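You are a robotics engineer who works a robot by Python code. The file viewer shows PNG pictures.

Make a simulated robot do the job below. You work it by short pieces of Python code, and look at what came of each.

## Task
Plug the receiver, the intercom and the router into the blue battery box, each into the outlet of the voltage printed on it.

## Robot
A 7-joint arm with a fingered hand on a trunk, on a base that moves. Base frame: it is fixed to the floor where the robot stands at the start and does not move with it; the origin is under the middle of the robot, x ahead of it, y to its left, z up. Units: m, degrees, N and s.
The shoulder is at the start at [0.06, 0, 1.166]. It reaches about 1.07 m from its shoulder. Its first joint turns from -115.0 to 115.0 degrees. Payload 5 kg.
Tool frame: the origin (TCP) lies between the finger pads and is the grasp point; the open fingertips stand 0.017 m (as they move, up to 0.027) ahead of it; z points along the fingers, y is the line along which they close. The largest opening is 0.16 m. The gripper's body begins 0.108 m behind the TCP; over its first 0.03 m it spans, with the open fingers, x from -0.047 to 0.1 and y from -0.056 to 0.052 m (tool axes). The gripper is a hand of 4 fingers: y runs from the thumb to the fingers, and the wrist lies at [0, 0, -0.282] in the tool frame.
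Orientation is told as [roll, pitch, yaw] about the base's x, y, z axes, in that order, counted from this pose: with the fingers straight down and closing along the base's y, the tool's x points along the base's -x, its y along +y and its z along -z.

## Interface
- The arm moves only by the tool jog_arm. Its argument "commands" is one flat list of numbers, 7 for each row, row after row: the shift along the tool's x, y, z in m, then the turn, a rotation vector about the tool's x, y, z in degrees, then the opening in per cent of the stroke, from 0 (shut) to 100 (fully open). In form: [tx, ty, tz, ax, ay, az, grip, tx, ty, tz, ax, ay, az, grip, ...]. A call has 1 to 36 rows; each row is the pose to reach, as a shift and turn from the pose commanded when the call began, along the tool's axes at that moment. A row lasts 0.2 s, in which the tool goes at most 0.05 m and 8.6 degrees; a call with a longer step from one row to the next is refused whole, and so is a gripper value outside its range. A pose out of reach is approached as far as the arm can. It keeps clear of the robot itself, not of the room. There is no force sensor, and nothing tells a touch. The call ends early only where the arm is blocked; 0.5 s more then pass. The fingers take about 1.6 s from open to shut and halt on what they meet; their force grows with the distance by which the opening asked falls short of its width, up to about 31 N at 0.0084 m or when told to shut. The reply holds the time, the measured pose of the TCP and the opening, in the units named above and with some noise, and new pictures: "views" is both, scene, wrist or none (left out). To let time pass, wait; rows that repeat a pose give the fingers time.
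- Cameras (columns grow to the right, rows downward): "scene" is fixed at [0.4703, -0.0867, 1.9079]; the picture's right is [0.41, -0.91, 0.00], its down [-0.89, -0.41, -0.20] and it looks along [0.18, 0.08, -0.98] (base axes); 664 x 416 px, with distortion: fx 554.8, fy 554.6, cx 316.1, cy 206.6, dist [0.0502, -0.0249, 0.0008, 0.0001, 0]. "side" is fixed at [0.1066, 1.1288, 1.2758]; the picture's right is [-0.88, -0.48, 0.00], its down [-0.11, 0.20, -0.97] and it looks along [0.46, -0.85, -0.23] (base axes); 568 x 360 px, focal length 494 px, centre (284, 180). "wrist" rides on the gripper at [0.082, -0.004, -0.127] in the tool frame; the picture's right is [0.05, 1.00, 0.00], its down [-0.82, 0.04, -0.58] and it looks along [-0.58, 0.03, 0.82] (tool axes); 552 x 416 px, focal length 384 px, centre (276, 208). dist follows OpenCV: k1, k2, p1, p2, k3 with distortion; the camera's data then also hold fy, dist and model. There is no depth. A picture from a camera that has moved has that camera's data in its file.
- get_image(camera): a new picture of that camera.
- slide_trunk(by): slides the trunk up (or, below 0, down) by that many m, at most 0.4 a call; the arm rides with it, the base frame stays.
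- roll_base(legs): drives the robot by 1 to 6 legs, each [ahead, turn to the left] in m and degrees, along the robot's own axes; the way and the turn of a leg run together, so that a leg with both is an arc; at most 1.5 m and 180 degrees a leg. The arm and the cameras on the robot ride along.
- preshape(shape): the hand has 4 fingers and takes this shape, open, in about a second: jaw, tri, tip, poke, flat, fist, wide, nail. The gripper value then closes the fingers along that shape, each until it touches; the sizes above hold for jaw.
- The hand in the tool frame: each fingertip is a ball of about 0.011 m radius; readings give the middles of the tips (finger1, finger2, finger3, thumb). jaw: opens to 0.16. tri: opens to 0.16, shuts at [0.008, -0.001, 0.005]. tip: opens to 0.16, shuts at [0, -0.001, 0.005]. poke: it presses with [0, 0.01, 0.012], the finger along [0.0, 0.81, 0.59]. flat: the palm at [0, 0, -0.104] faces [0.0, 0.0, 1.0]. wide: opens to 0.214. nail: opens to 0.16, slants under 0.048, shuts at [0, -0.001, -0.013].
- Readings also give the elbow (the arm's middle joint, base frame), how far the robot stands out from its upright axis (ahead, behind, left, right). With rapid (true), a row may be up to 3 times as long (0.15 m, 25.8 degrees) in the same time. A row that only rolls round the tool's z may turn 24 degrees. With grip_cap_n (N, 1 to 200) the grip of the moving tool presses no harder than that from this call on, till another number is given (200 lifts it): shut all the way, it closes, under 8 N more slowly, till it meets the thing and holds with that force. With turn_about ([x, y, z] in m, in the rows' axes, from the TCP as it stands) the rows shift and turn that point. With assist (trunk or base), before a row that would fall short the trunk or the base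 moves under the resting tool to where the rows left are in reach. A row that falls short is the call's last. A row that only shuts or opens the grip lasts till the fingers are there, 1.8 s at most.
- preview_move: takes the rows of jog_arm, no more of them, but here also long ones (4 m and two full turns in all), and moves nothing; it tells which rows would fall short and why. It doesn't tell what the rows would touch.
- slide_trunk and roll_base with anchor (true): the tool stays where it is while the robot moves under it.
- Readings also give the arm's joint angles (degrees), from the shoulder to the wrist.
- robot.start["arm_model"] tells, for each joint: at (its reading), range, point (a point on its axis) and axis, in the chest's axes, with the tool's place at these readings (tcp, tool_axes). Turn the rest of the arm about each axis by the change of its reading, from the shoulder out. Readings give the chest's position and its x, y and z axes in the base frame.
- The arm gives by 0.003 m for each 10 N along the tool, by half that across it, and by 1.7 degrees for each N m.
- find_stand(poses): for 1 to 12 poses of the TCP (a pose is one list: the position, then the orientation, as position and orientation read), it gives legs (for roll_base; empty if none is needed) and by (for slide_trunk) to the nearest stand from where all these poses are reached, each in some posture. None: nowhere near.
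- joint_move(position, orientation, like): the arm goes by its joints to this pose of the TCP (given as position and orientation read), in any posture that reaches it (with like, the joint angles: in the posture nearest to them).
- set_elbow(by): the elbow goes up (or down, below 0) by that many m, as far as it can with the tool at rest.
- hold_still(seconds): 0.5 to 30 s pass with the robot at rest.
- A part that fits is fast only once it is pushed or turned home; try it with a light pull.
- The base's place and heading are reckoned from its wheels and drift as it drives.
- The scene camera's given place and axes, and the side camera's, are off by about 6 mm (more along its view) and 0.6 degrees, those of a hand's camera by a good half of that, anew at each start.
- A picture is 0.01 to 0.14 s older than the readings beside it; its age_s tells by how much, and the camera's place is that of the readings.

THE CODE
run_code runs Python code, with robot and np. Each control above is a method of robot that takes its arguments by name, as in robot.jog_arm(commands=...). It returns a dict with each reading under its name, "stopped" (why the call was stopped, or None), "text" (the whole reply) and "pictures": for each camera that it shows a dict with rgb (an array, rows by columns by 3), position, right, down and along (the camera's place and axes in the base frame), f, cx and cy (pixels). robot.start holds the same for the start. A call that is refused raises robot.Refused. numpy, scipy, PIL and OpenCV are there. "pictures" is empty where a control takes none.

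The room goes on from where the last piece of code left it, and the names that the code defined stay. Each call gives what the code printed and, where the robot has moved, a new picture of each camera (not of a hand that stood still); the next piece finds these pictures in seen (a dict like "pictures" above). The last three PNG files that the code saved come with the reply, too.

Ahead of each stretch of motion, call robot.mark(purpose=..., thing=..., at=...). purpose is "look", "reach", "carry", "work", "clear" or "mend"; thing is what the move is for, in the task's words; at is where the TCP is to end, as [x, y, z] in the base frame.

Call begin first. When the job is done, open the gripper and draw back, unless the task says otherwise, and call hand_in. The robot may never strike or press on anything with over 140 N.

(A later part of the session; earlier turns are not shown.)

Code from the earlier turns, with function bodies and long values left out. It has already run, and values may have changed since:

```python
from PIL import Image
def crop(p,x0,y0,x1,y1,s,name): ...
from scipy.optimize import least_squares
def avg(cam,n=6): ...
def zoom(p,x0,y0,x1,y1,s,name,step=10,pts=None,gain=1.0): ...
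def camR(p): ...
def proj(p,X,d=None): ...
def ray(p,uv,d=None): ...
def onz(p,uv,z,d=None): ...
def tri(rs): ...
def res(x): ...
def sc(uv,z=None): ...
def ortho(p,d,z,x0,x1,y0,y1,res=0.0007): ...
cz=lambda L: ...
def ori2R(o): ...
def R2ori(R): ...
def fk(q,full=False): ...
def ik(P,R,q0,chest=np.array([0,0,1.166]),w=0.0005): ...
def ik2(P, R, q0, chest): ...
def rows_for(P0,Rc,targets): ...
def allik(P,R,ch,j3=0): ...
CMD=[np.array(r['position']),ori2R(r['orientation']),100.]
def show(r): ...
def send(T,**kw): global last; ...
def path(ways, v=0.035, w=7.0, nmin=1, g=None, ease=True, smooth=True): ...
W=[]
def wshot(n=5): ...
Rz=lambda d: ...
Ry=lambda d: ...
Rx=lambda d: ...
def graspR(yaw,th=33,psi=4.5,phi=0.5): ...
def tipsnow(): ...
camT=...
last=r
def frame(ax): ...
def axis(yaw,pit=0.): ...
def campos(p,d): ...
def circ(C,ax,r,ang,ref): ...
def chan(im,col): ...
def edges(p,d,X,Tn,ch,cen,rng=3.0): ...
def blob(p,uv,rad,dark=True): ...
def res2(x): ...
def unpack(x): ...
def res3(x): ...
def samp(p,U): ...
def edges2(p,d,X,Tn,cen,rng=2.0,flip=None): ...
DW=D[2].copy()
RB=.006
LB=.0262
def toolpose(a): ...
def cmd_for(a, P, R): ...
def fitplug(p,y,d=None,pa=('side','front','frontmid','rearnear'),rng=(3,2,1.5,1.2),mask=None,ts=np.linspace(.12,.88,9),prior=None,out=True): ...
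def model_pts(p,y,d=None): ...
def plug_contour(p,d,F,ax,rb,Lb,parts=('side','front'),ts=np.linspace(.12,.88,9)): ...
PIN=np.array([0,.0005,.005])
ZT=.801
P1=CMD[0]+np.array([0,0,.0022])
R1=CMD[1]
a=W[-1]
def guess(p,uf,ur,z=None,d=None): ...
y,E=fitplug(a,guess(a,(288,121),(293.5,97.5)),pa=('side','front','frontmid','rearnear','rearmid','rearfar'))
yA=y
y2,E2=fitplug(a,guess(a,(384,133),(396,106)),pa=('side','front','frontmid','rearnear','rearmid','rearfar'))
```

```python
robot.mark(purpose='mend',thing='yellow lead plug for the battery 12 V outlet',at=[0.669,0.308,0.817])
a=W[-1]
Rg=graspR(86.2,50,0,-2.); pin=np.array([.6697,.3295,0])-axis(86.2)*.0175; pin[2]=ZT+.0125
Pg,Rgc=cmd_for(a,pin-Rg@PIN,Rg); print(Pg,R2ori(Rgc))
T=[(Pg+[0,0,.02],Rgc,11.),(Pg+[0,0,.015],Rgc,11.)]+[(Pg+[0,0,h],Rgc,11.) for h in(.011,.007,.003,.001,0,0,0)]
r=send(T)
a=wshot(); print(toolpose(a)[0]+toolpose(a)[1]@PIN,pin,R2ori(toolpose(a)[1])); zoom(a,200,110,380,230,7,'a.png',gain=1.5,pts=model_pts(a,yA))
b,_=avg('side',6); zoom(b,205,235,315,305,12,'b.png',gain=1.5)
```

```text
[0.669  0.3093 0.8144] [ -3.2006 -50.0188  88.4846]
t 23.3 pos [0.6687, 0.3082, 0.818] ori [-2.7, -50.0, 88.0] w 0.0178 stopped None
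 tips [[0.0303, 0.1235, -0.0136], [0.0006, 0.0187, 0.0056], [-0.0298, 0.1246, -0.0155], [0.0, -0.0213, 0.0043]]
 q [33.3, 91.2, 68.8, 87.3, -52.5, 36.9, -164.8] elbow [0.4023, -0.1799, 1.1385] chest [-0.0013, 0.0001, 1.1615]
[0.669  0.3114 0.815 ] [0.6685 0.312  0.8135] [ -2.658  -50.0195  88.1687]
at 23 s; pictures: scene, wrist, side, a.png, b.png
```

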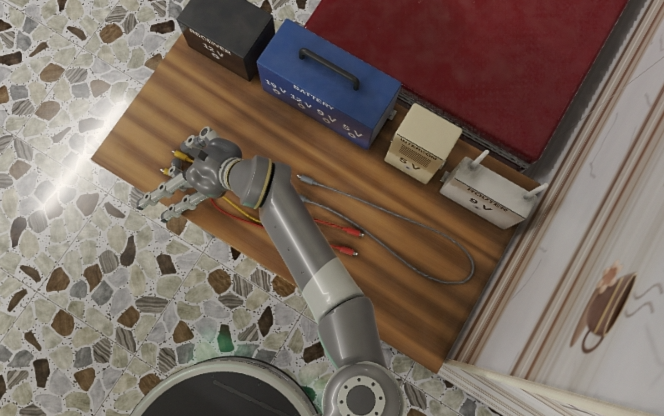

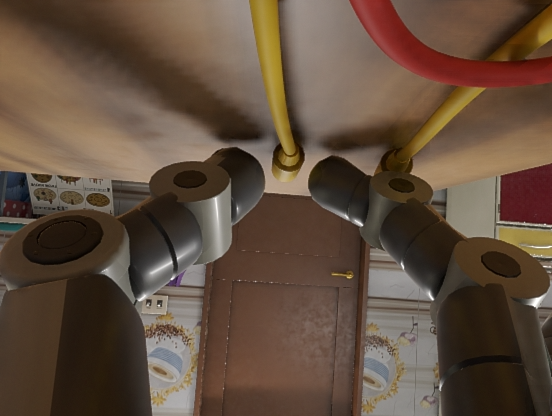

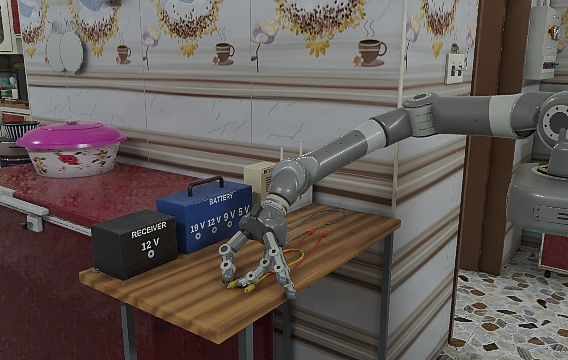

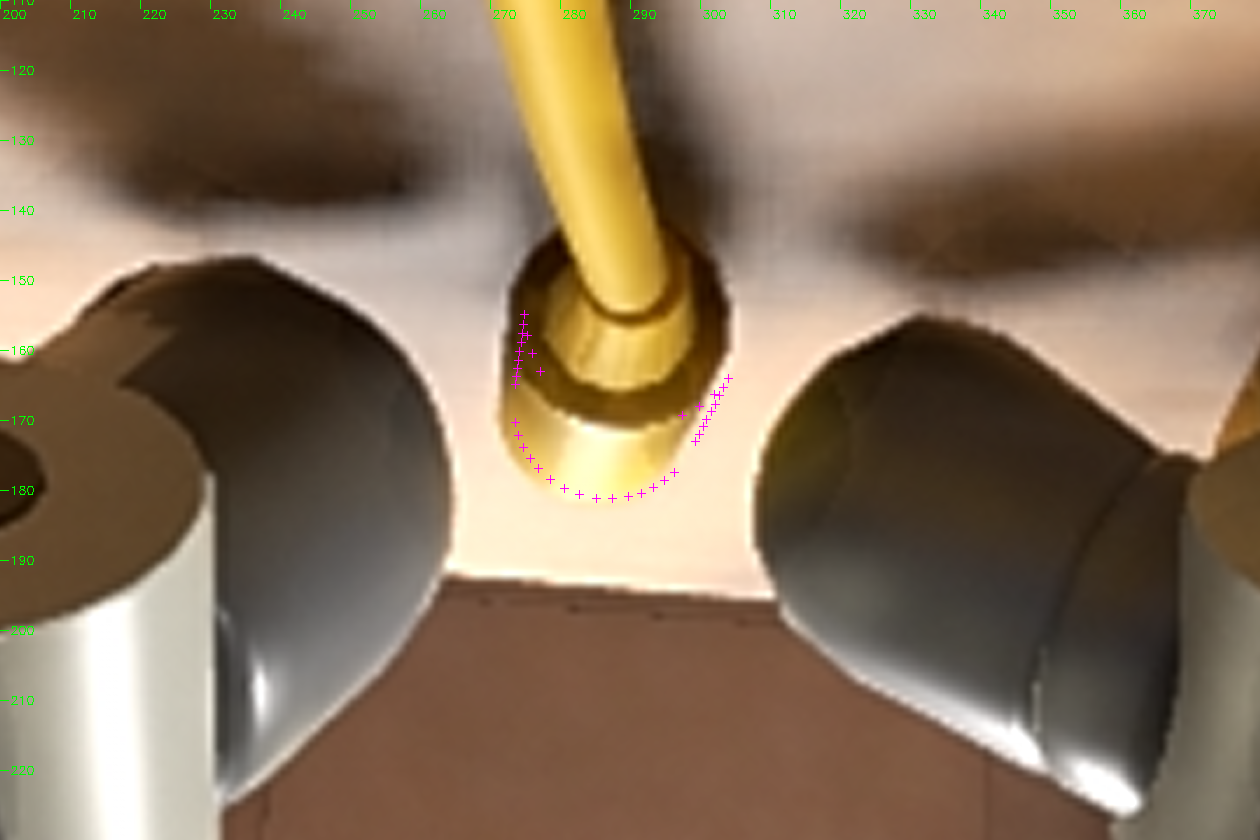

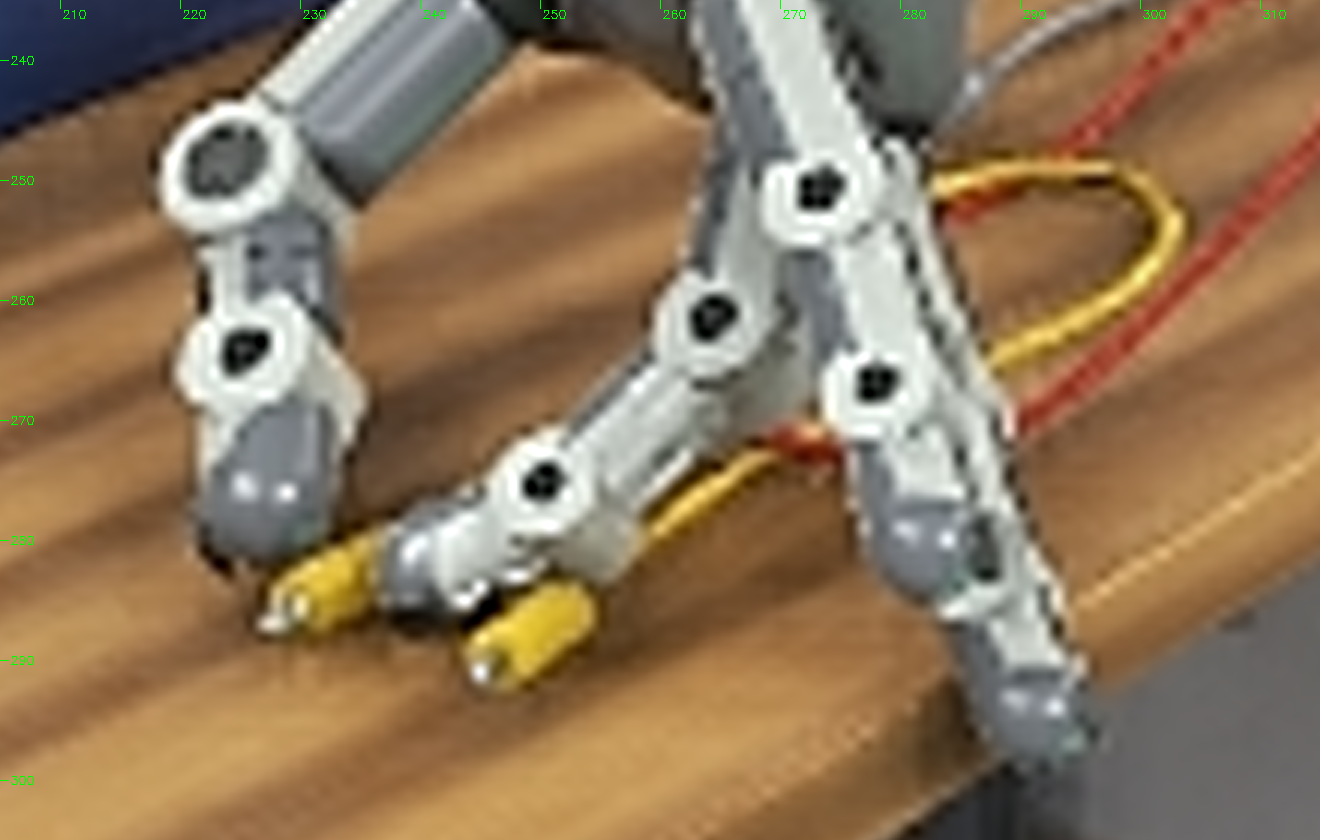

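```python
P1=CMD[0]+np.array([0,0,-.0005]); R1=CMD[1]
r=send([(P1,R1,8.),(P1,R1,6.),(P1,R1,3.8),(P1,R1,3.8),(P1,R1,3.8)],grip_cap_n=200)
a1=wshot(); o1=zoom(a1,225,110,345,220,6,'a.png',gain=1.8)
r=send([(P1+[0,0,h],R1,3.8) for h in(.003,.007,.012,.012,.012)])
a=wshot(); o2=zoom(a,225,110,345,220,6,'a.png',gain=1.8); Image.fromarray(np.hstack([o1,o2])).save('a.png')
```

```text
t 25.0 pos [0.667, 0.3074, 0.8202] ori [-1.5, -49.9, 87.3] w 0.007 stopped None
 tips [[0.0303, 0.1173, -0.0076], [0.0002, 0.0068, 0.0026], [-0.0304, 0.0977, 0.0037], [0.0, -0.0127, 0.0019]]
 q [33.2, 90.9, 68.9, 87.2, -52.3, 37.7, -164.6] elbow [0.4038, -0.1797, 1.1434] chest [-0.0012, -0.001, 1.1619]
t 26.5 pos [0.6689, 0.3091, 0.827] ori [-3.2, -50.0, 88.5] w 0.006 stopped None
 tips [[0.0301, 0.122, -0.0123], [-0.0003, 0.0129, 0.0063], [-0.0299, 0.1251, -0.0152], [0.0001, -0.0158, 0.0036]]
 q [33.5, 90.1, 69.1, 88.3, -52.4, 36.7, -164.0] elbow [0.403, -0.1847, 1.1464] chest [-0.0003, 0.0003, 1.1616]
at 26 s; pictures: scene, wrist, side, a.png
```

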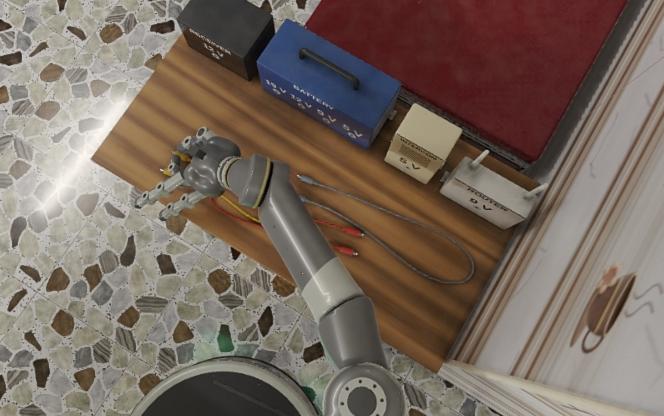

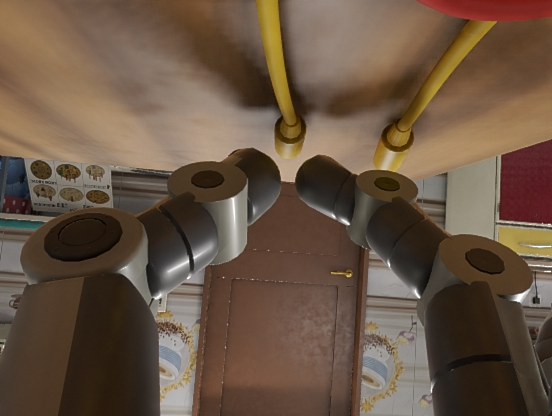

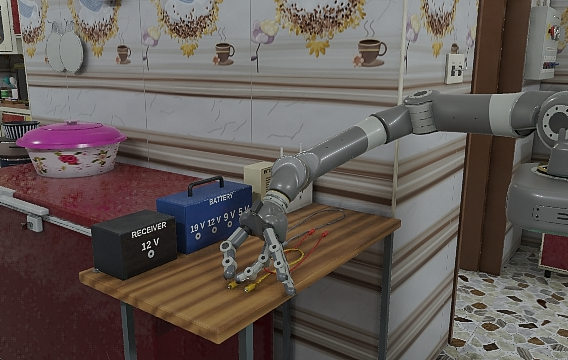

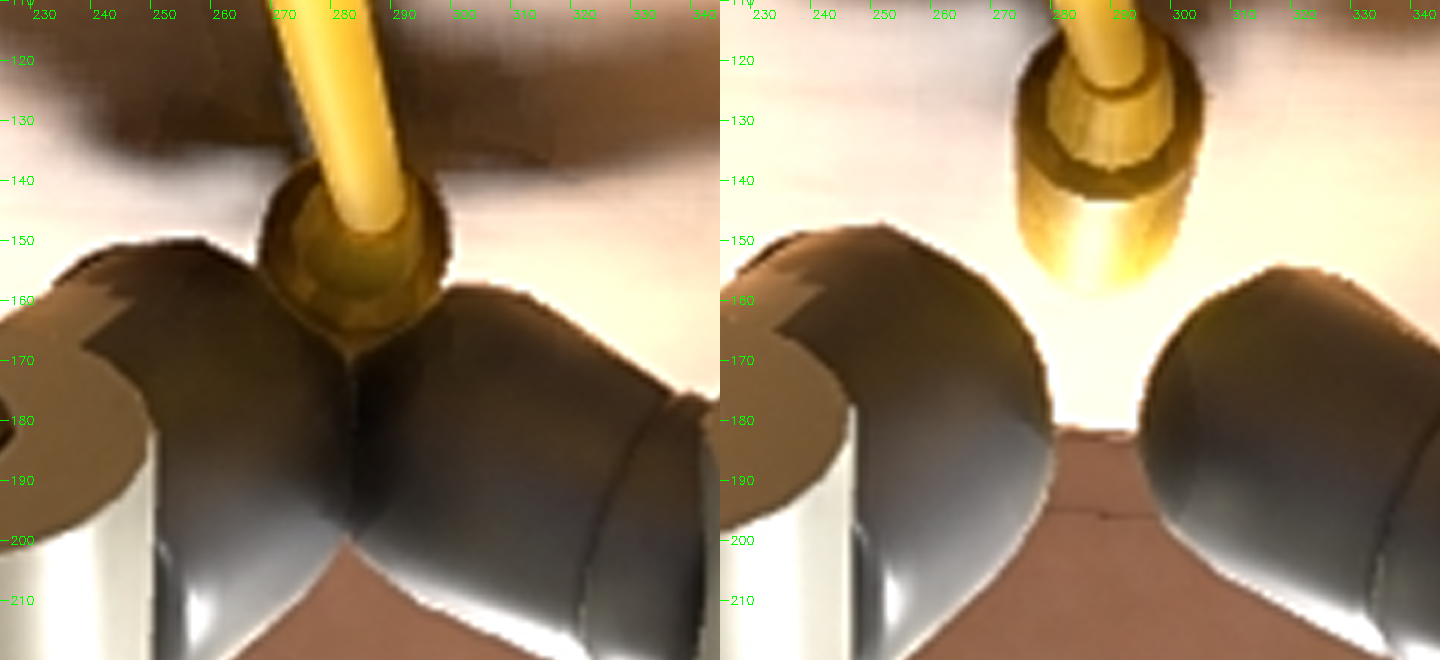

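```python
def guess2(p,uf,ur,d=None):
    d=DW if d is None else d; y=guess(p,uf,ur,d=d)
    def f(y):
        F,ax=y[:3],axis(*y[3:]); Rr=F-ax*LB
        return np.r_[(proj(p,np.array([F,Rr]),d)-[uf,ur]).ravel(),(min(F[2],Rr[2])-ZT-RB)/.001,y[4]/10]
    return least_squares(f,y,x_scale=[.001]*3+[1,1]).x
ALL=('side','front','frontmid','rearnear','rearmid','rearfar')
a=W[-1]
y,E=fitplug(a,guess2(a,(289.5,146),(290,128)),pa=ALL); yA=y
y2,E2=fitplug(a,guess2(a,(387,157),(398,136)),pa=ALL); yB=y2
zoom(a,265,100,425,190,8,'a.png',pts=np.vstack([E,E2]),gain=1.2)
Rn=graspR(yA[3],20,12,3); PINN=np.array([0,-.001,-.0128])
pin=yA[:3]-axis(yA[3])*.019; pin[2]=ZT+.0135
Pn,Rnc=cmd_for(a,pin-Rn@PINN,Rn)
r=robot.preview_move(commands=rows_for(CMD[0],CMD[1],[(CMD[0]+[0,0,.03],CMD[1],14),(Pn+[0,0,.03],Rnc,14),(Pn,Rnc,14)])); print(r['text'])
```

```text
plug [ 0.6685  0.3313  0.8057 87.9214  0.192 ] rms px 0.29 sd [0.0001 0.0006 0.0001 0.1497 0.1838]
plug [ 0.6241  0.3353  0.808  95.1618  6.2986] rms px 0.52 sd [0.0001 0.0006 0.0002 0.1936 0.28  ]
every row is in reach
fingertips at the last pose, as now bent (base frame): [[0.553, 0.263, 0.808], [0.654, 0.316, 0.796], [0.542, 0.317, 0.832], [0.682, 0.32, 0.797]]
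at 26 s; pictures: scene, wrist, side, a.png
```

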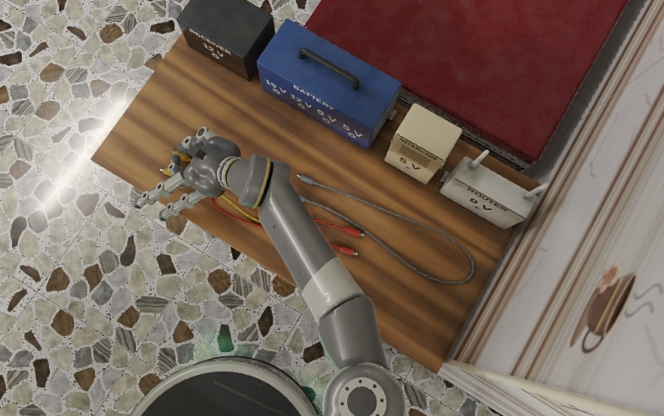

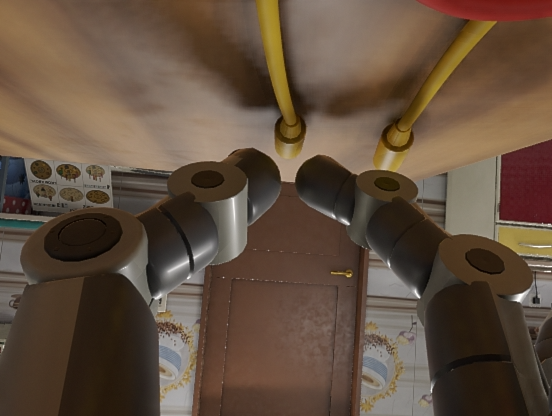

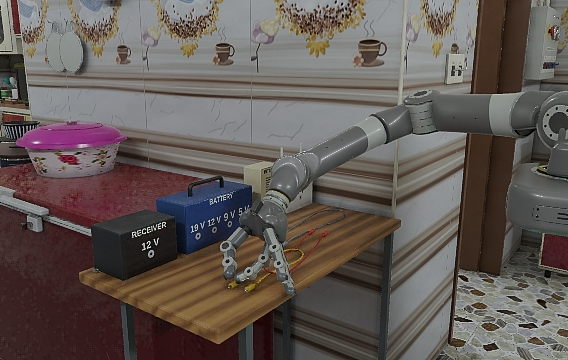

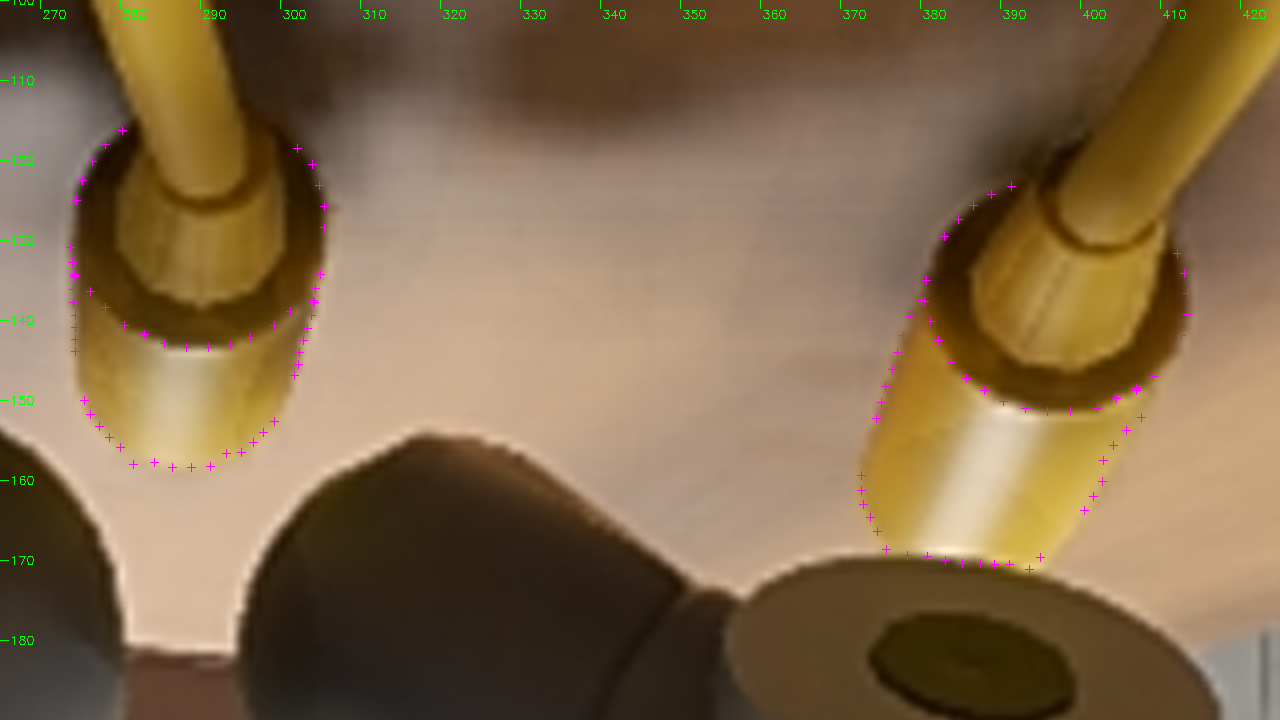

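```python
robot.mark(purpose='mend',thing='yellow lead plug for the battery 12 V outlet',at=[0.668,0.314,0.803])
pin=np.array([.6684,.329,0])-axis(87.9)*.019; pin[2]=ZT+.0135
Pn,Rnc=cmd_for(W[-1],pin-Rn@PINN,Rn)
r=send(path([(Pn+[0,0,.05],Rnc)],w=6))
r=robot.preshape(shape='nail'); last=r; CMD[2]=100.
T=[(Pn+[0,0,.05-.025*max(0,i-3)/6],Rnc,max(12.,100-88*(i+1)/8)) for i in range(10)]
r=send(T+[T[-1]]*5)
a=wshot(); zoom(a,170,80,400,260,6,'a.png',gain=1.5,pts=np.vstack([proj(camT,a['tips'][[1,3]],DW),model_pts(a,np.r_[.6684,.329,.8062,87.9,0])]))
b,_=avg('side',6); zoom(b,205,215,315,305,12,'b.png',gain=1.5)
```

```text
t 28.4 pos [0.6674, 0.3137, 0.8513] ori [3.1, -20.7, 98.5] w 0.0065 stopped None
 tips [[0.0301, 0.122, -0.0123], [-0.0003, 0.0129, 0.0063], [-0.0299, 0.1251, -0.0152], [-0.0006, -0.0157, 0.0037]]
 q [11.7, 73.1, 58.0, 72.7, -59.3, 66.4, -167.0] elbow [0.4369, -0.0436, 1.2539] chest [-0.0003, 0.0002, 1.1616]
t 34.2 pos [0.6679, 0.3138, 0.8259] ori [3.1, -20.8, 98.5] w 0.019 stopped None
 tips [[0.0296, 0.1243, -0.0146], [-0.0005, 0.0212, -0.012], [-0.0297, 0.1179, -0.0079], [-0.0002, -0.0226, -0.0133]]
 q [11.2, 75.2, 57.0, 72.2, -59.6, 64.4, -166.8] elbow [0.437, -0.0396, 1.2382] chest [-0.0004, 0.0003, 1.1616]
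at 34 s; pictures: scene, wrist, side, a.png, b.png
```

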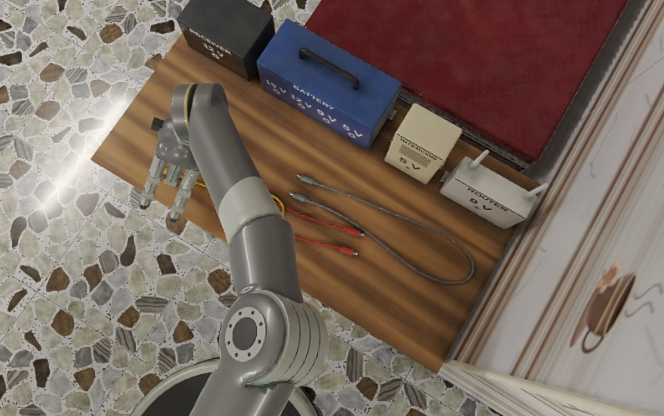

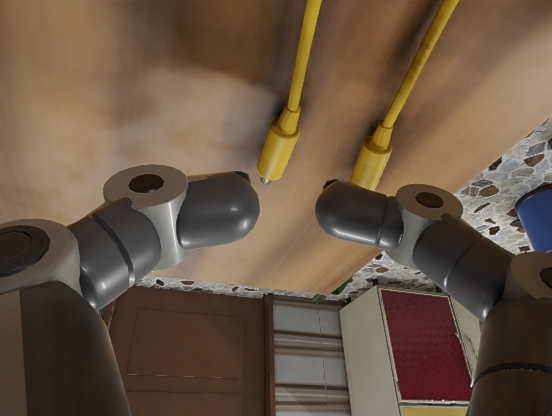

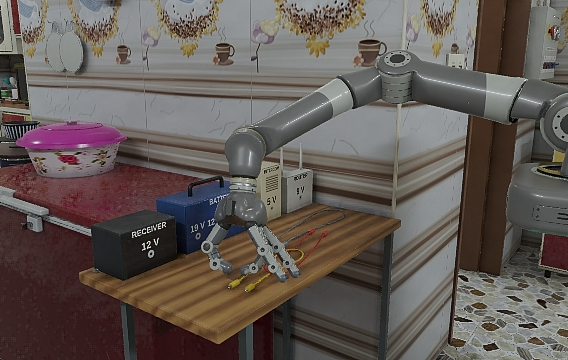

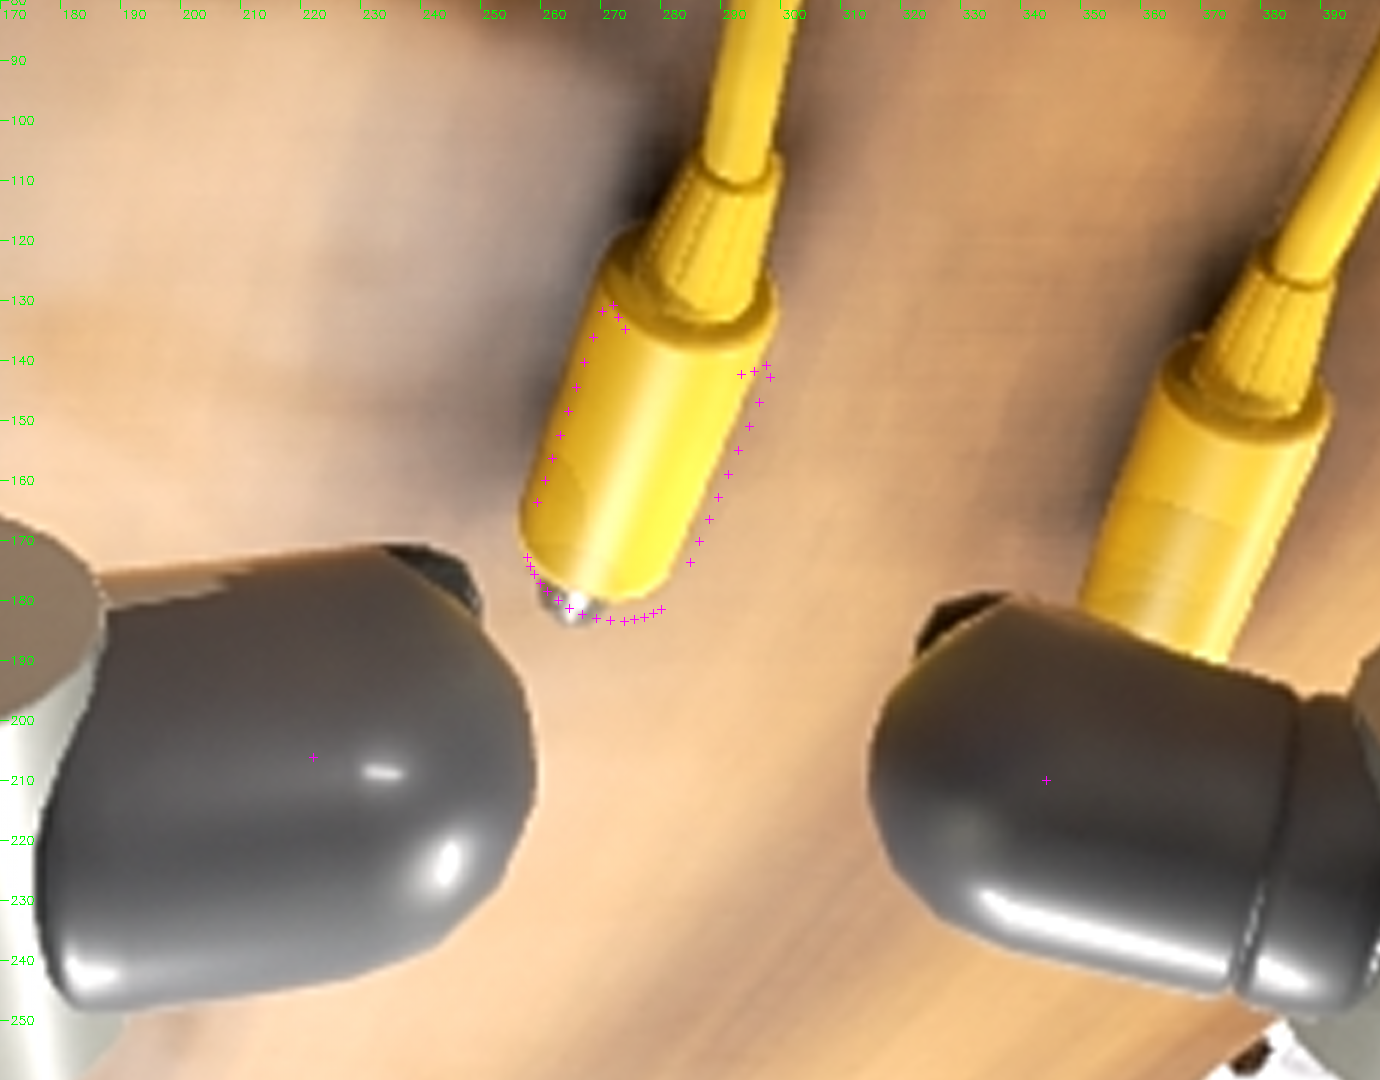

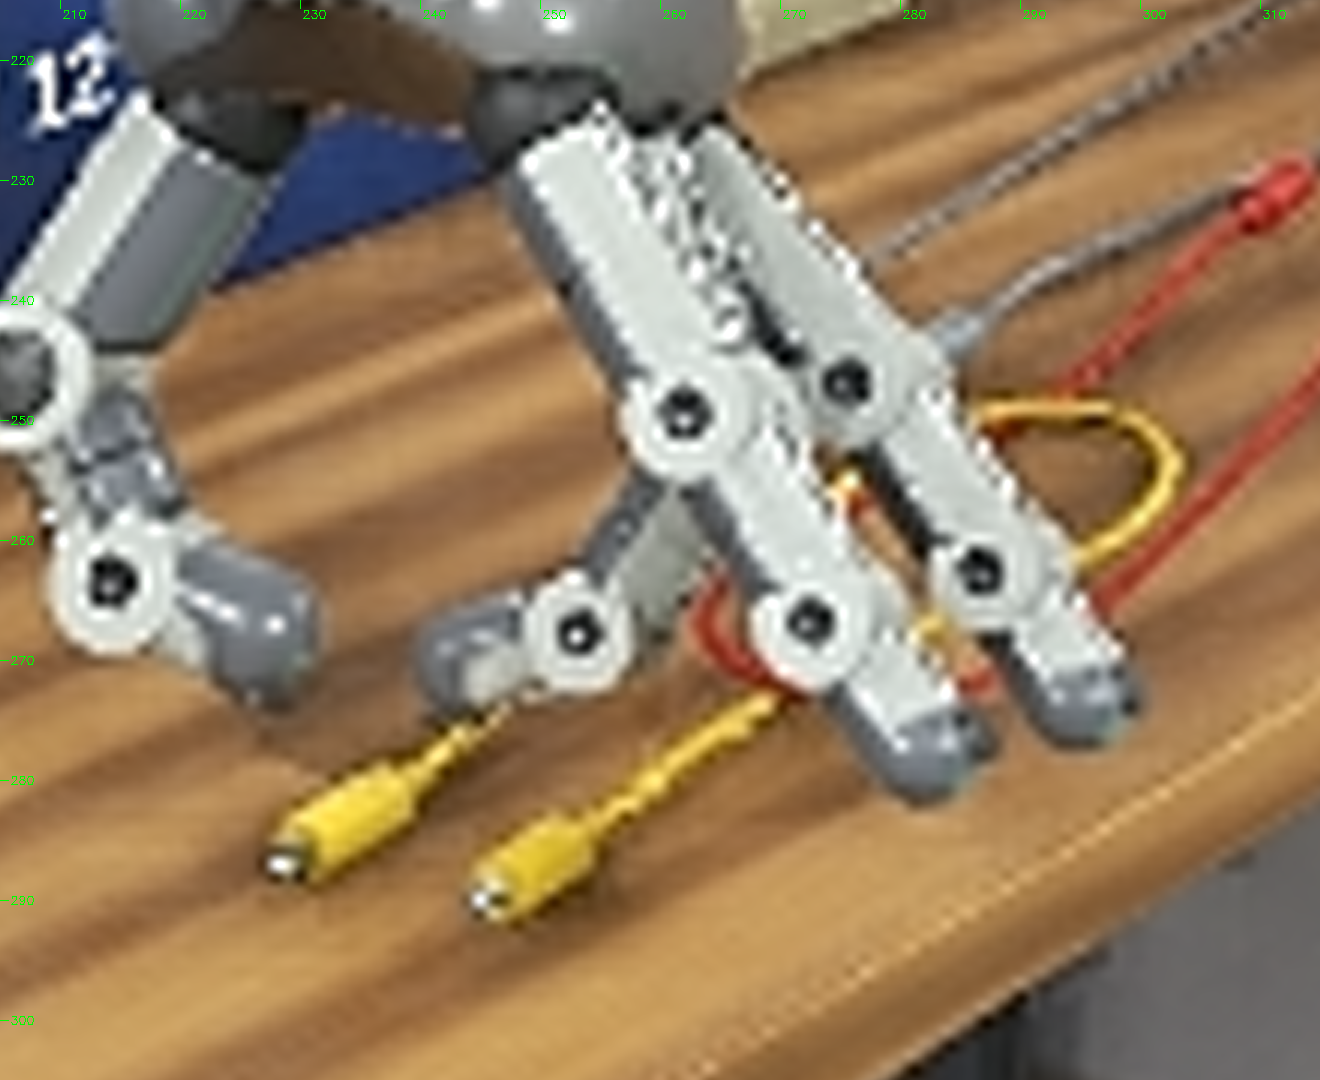

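```python
a=W[-1]
y,E=fitplug(a,guess2(a,(268.5,168.5),(285,127)),pa=('side','front','rearnear')); yA=y
PINN=np.array([0,-.0002,-.0127])
Rn=graspR(yA[3],20,12,3); pin=yA[:3]-axis(yA[3])*.018; pin[2]=yA[2]+.0062
Pn,Rnc=cmd_for(a,pin-Rn@PINN,Rn); print(Pn,CMD[0],R2ori(Rnc))
T=[(Pn+[0,0,h],Rnc,12.) for h in(.018,.011,.006,.002,0,0,0)]
r=send(T)
a=wshot(); print(toolpose(a)[0]+toolpose(a)[1]@PINN,pin,R2ori(toolpose(a)[1])); zoom(a,200,130,380,260,7,'a.png',gain=1.6,pts=model_pts(a,yA))
b,_=avg('side',6); zoom(b,205,235,315,305,12,'b.png',gain=1.5)
```

```text
plug [ 0.6687  0.3291  0.8041 88.5947  0.0646] rms px 0.42 sd [0.0002 0.001  0.0007 0.2815 0.5205]
[0.6667 0.3161 0.7975] [0.6666 0.3138 0.8254] [  3.0752 -20.5882  99.6586]
t 36.1 pos [0.6677, 0.3152, 0.8024] ori [3.3, -20.5, 99.5] w 0.0193 stopped None
 tips [[0.0296, 0.1243, -0.0146], [0.0003, 0.019, -0.0119], [-0.03, 0.1193, -0.0106], [-0.0002, -0.0226, -0.0133]]
 q [9.8, 77.6, 55.8, 69.8, -59.9, 64.2, -168.6] elbow [0.4442, -0.0313, 1.2228] chest [-0.0001, -0.0007, 1.1627]
[0.6704 0.3106 0.815 ] [0.6682 0.3111 0.8103] [  3.3496 -20.4101  99.4047]
at 36 s; pictures: scene, wrist, side, a.png, b.png
```

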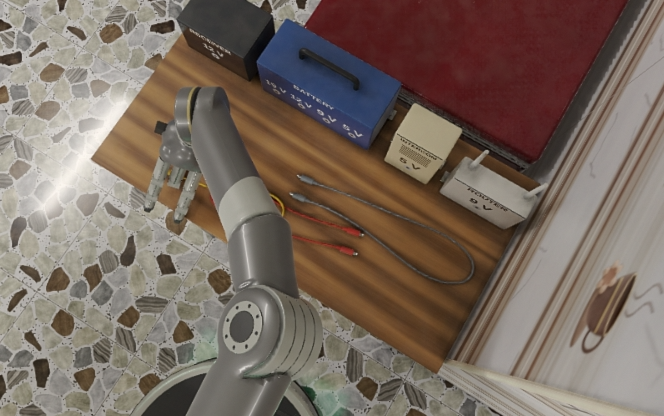

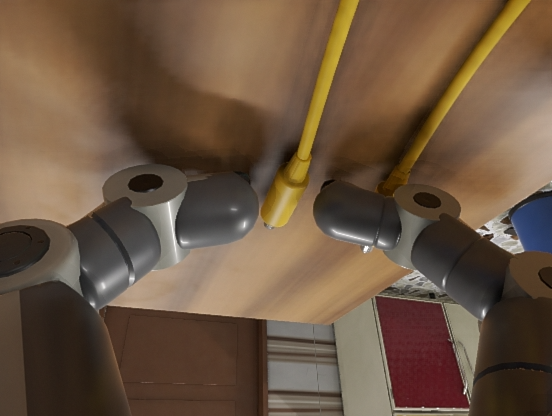

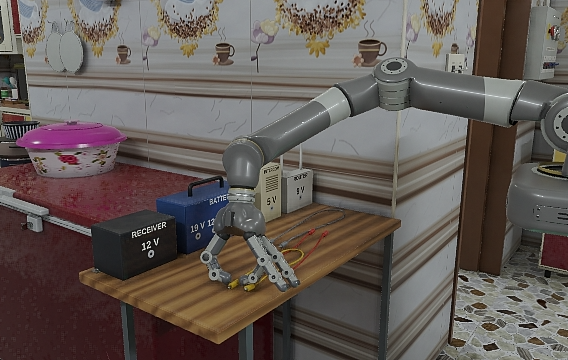

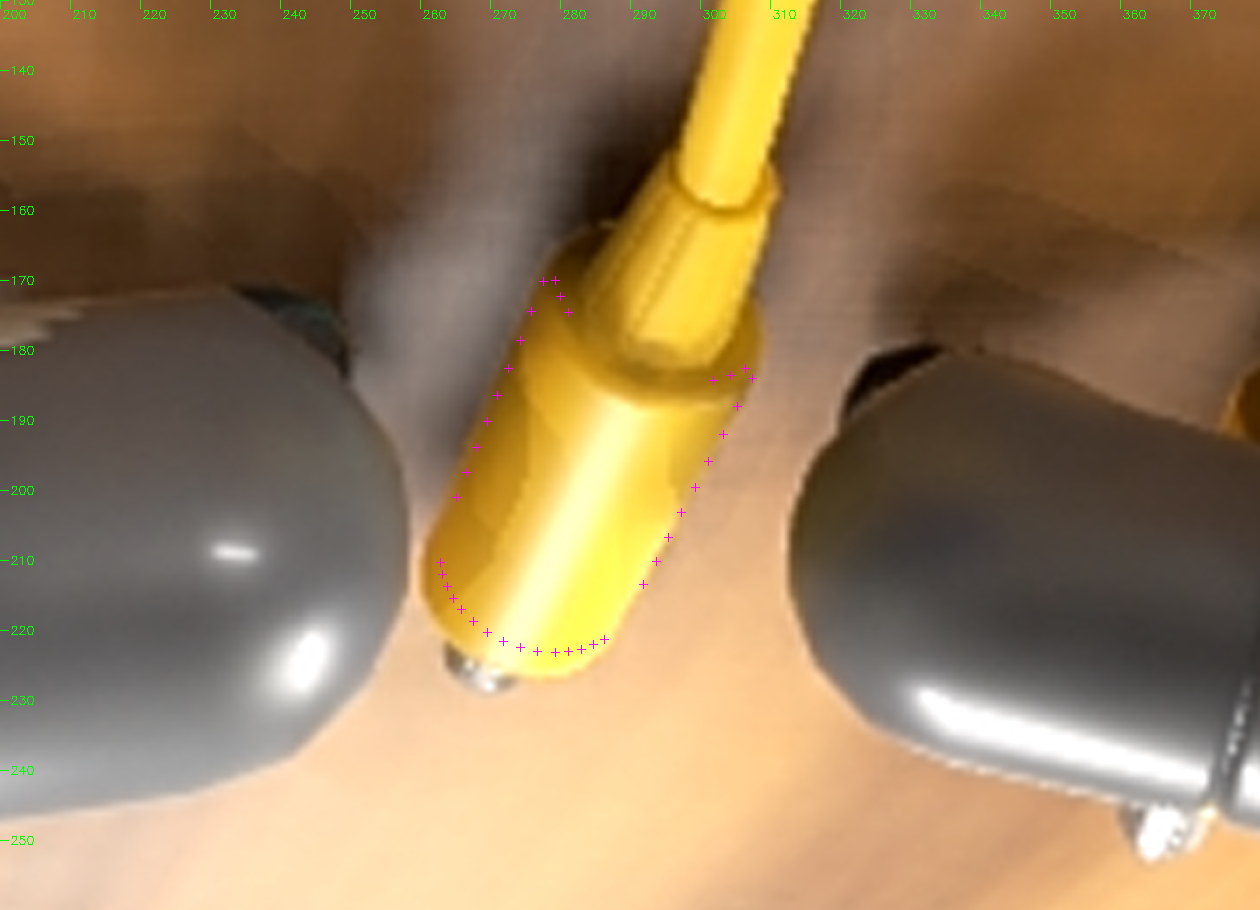

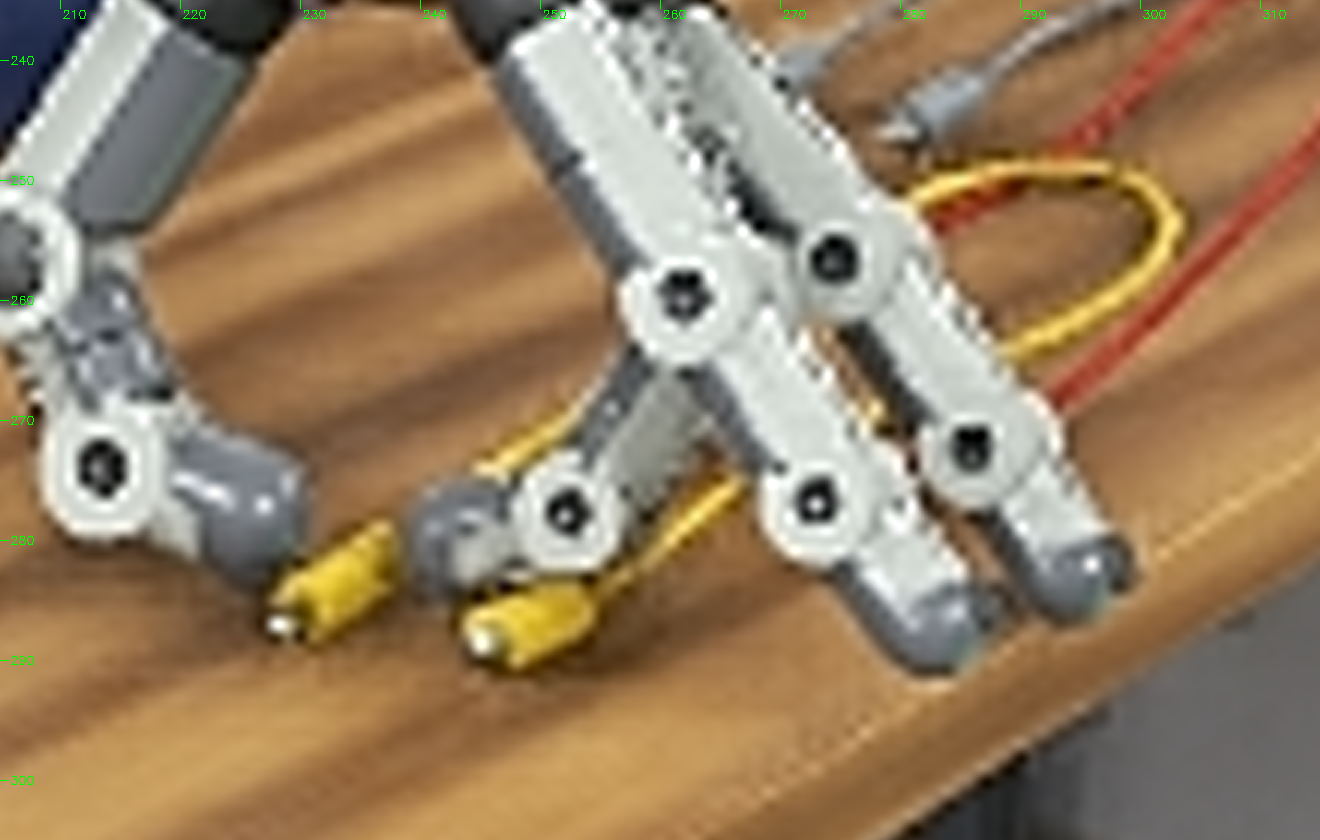

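```python
P1=CMD[0]+np.array([-.0007,0,.001]); R1=CMD[1]
r=send([(P1,R1,12.),(P1,R1,0.),(P1,R1,0.),(P1,R1,0.)],grip_cap_n=5)
a=wshot(); print(toolpose(a)[0]+toolpose(a)[1]@PINN,R2ori(toolpose(a)[1])); zoom(a,200,130,380,260,7,'a.png',gain=1.8)
b,_=avg('side',6); zoom(b,205,235,315,305,12,'b.png',gain=1.5)
```

```text
t 37.8 pos [0.6669, 0.3161, 0.8022] ori [3.4, -20.3, 99.4] w 0.0064 stopped None
 tips [[0.0303, 0.1173, -0.0093], [0.0005, 0.012, -0.0126], [-0.029, 0.1127, -0.0046], [0.0002, -0.0163, -0.0143]]
 q [9.8, 77.5, 55.8, 70.1, -59.9, 64.2, -168.3] elbow [0.4417, -0.03, 1.2223] chest [-0.0001, -0.0006, 1.1627]
[0.6669 0.3098 0.8142] [  3.4546 -20.2569  99.407 ]
at 38 s; pictures: scene, wrist, side, a.png, b.png
```

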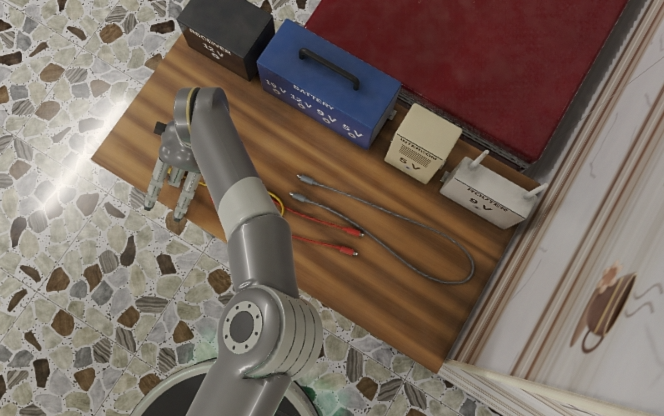

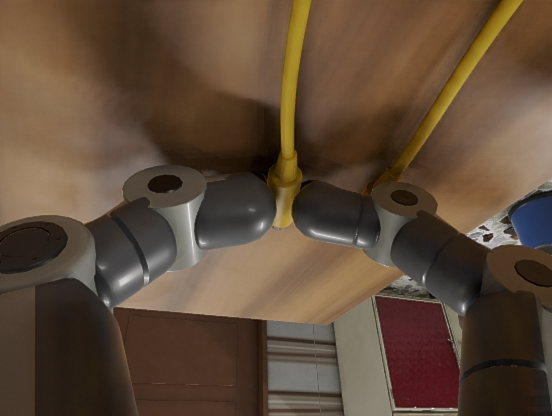

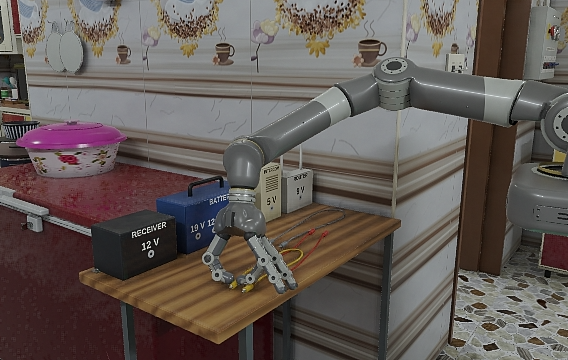

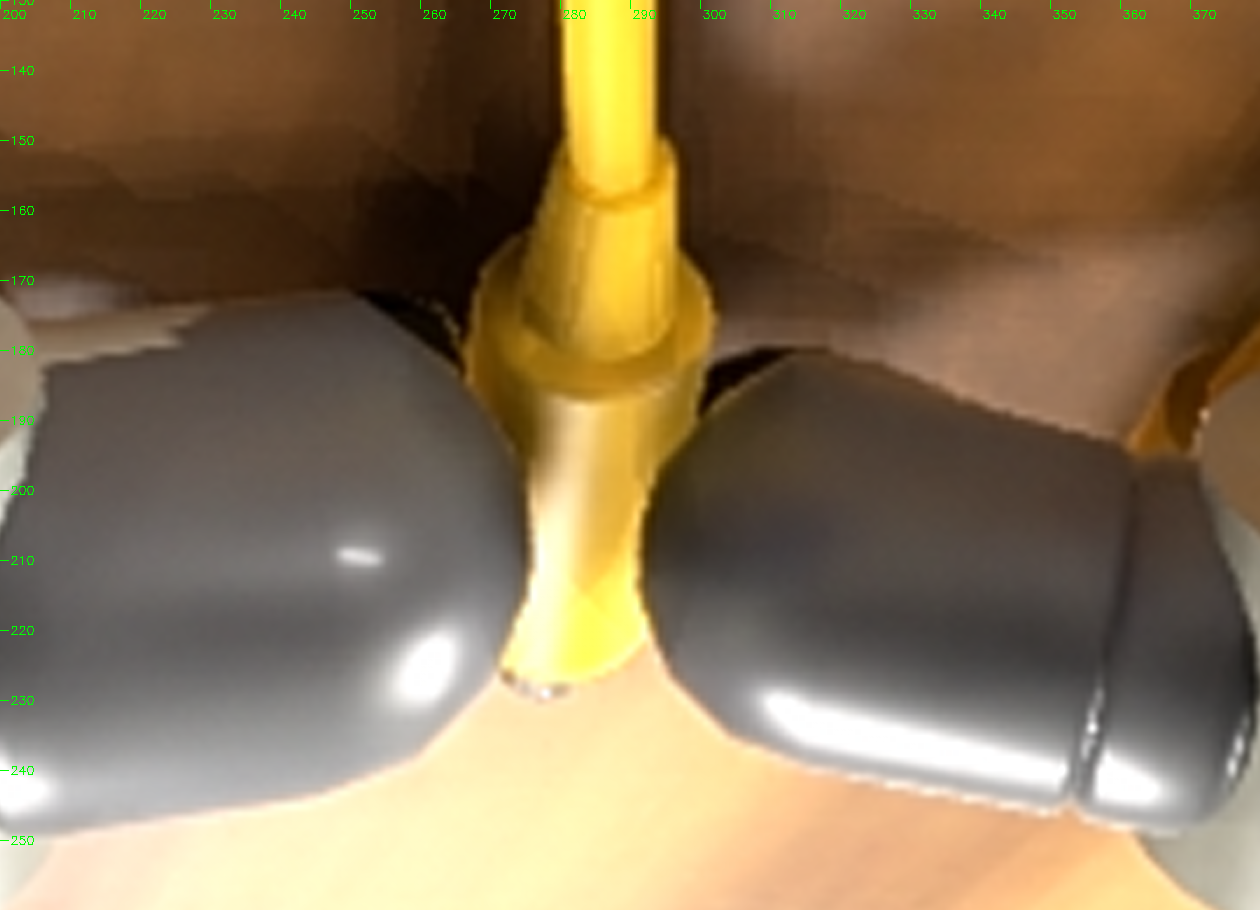

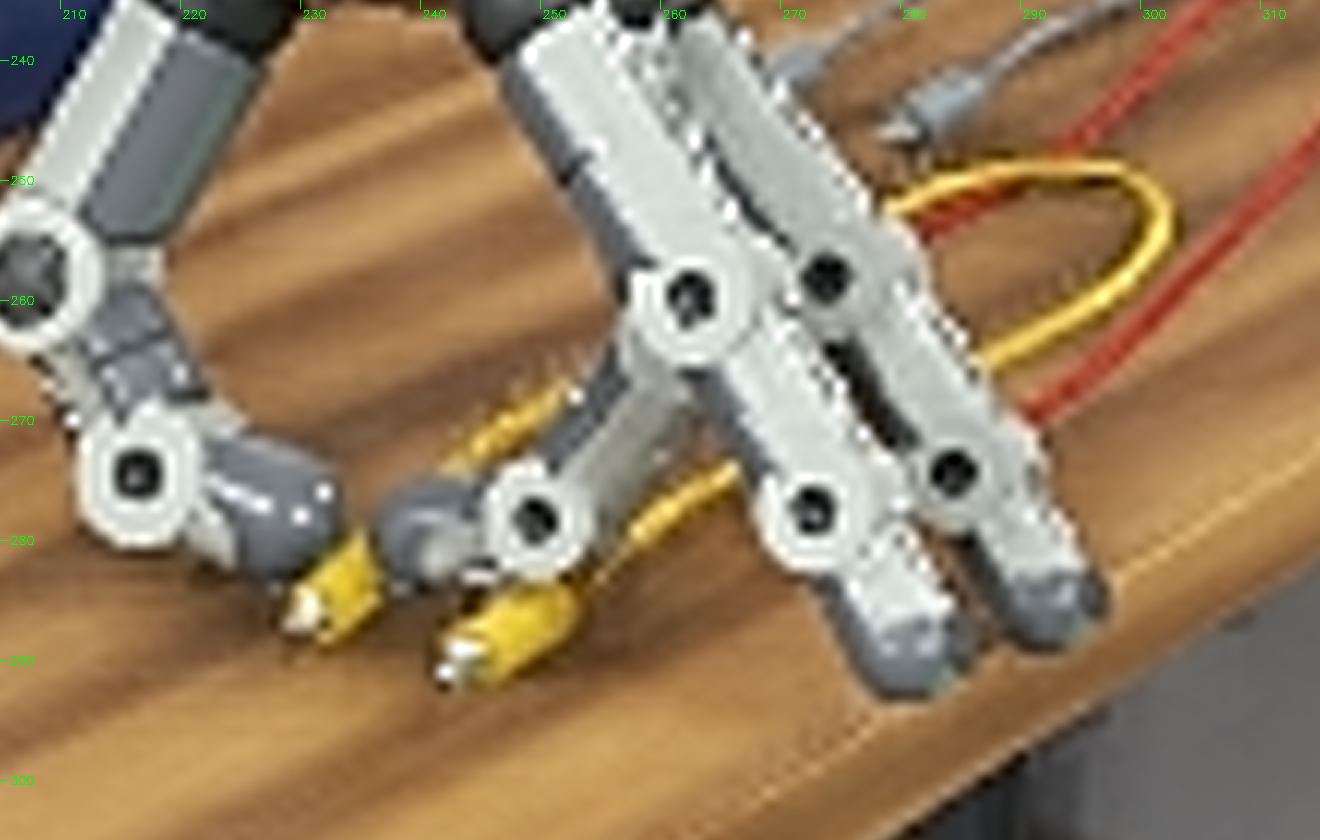

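```python
robot.mark(purpose='carry',thing='yellow lead plug to the battery 12 V outlet',at=[0.838,0.127,0.85])
r=send([(P1+[0,0,h],R1,0.) for h in(.006,.012,.020,.028,.032,.032,.032)])
a=wshot(); zoom(a,200,110,380,260,7,'a.png',gain=1.8)
b,_=avg('side',6); zoom(b,205,225,315,305,12,'b.png',gain=1.5)
```

```text
t 39.3 pos [0.6673, 0.3149, 0.8323] ori [2.8, -20.4, 99.5] w 0.005 stopped None
 tips [[0.03, 0.1, 0.0021], [0.0001, 0.0129, -0.0123], [-0.0297, 0.1003, 0.0019], [0.0, -0.0162, -0.0144]]
 q [11.1, 75.5, 57.8, 71.9, -61.0, 65.5, -167.4] elbow [0.4383, -0.0398, 1.243] chest [0.0004, -0.0002, 1.1649]
at 39 s; pictures: scene, wrist, side, a.png, b.png
```

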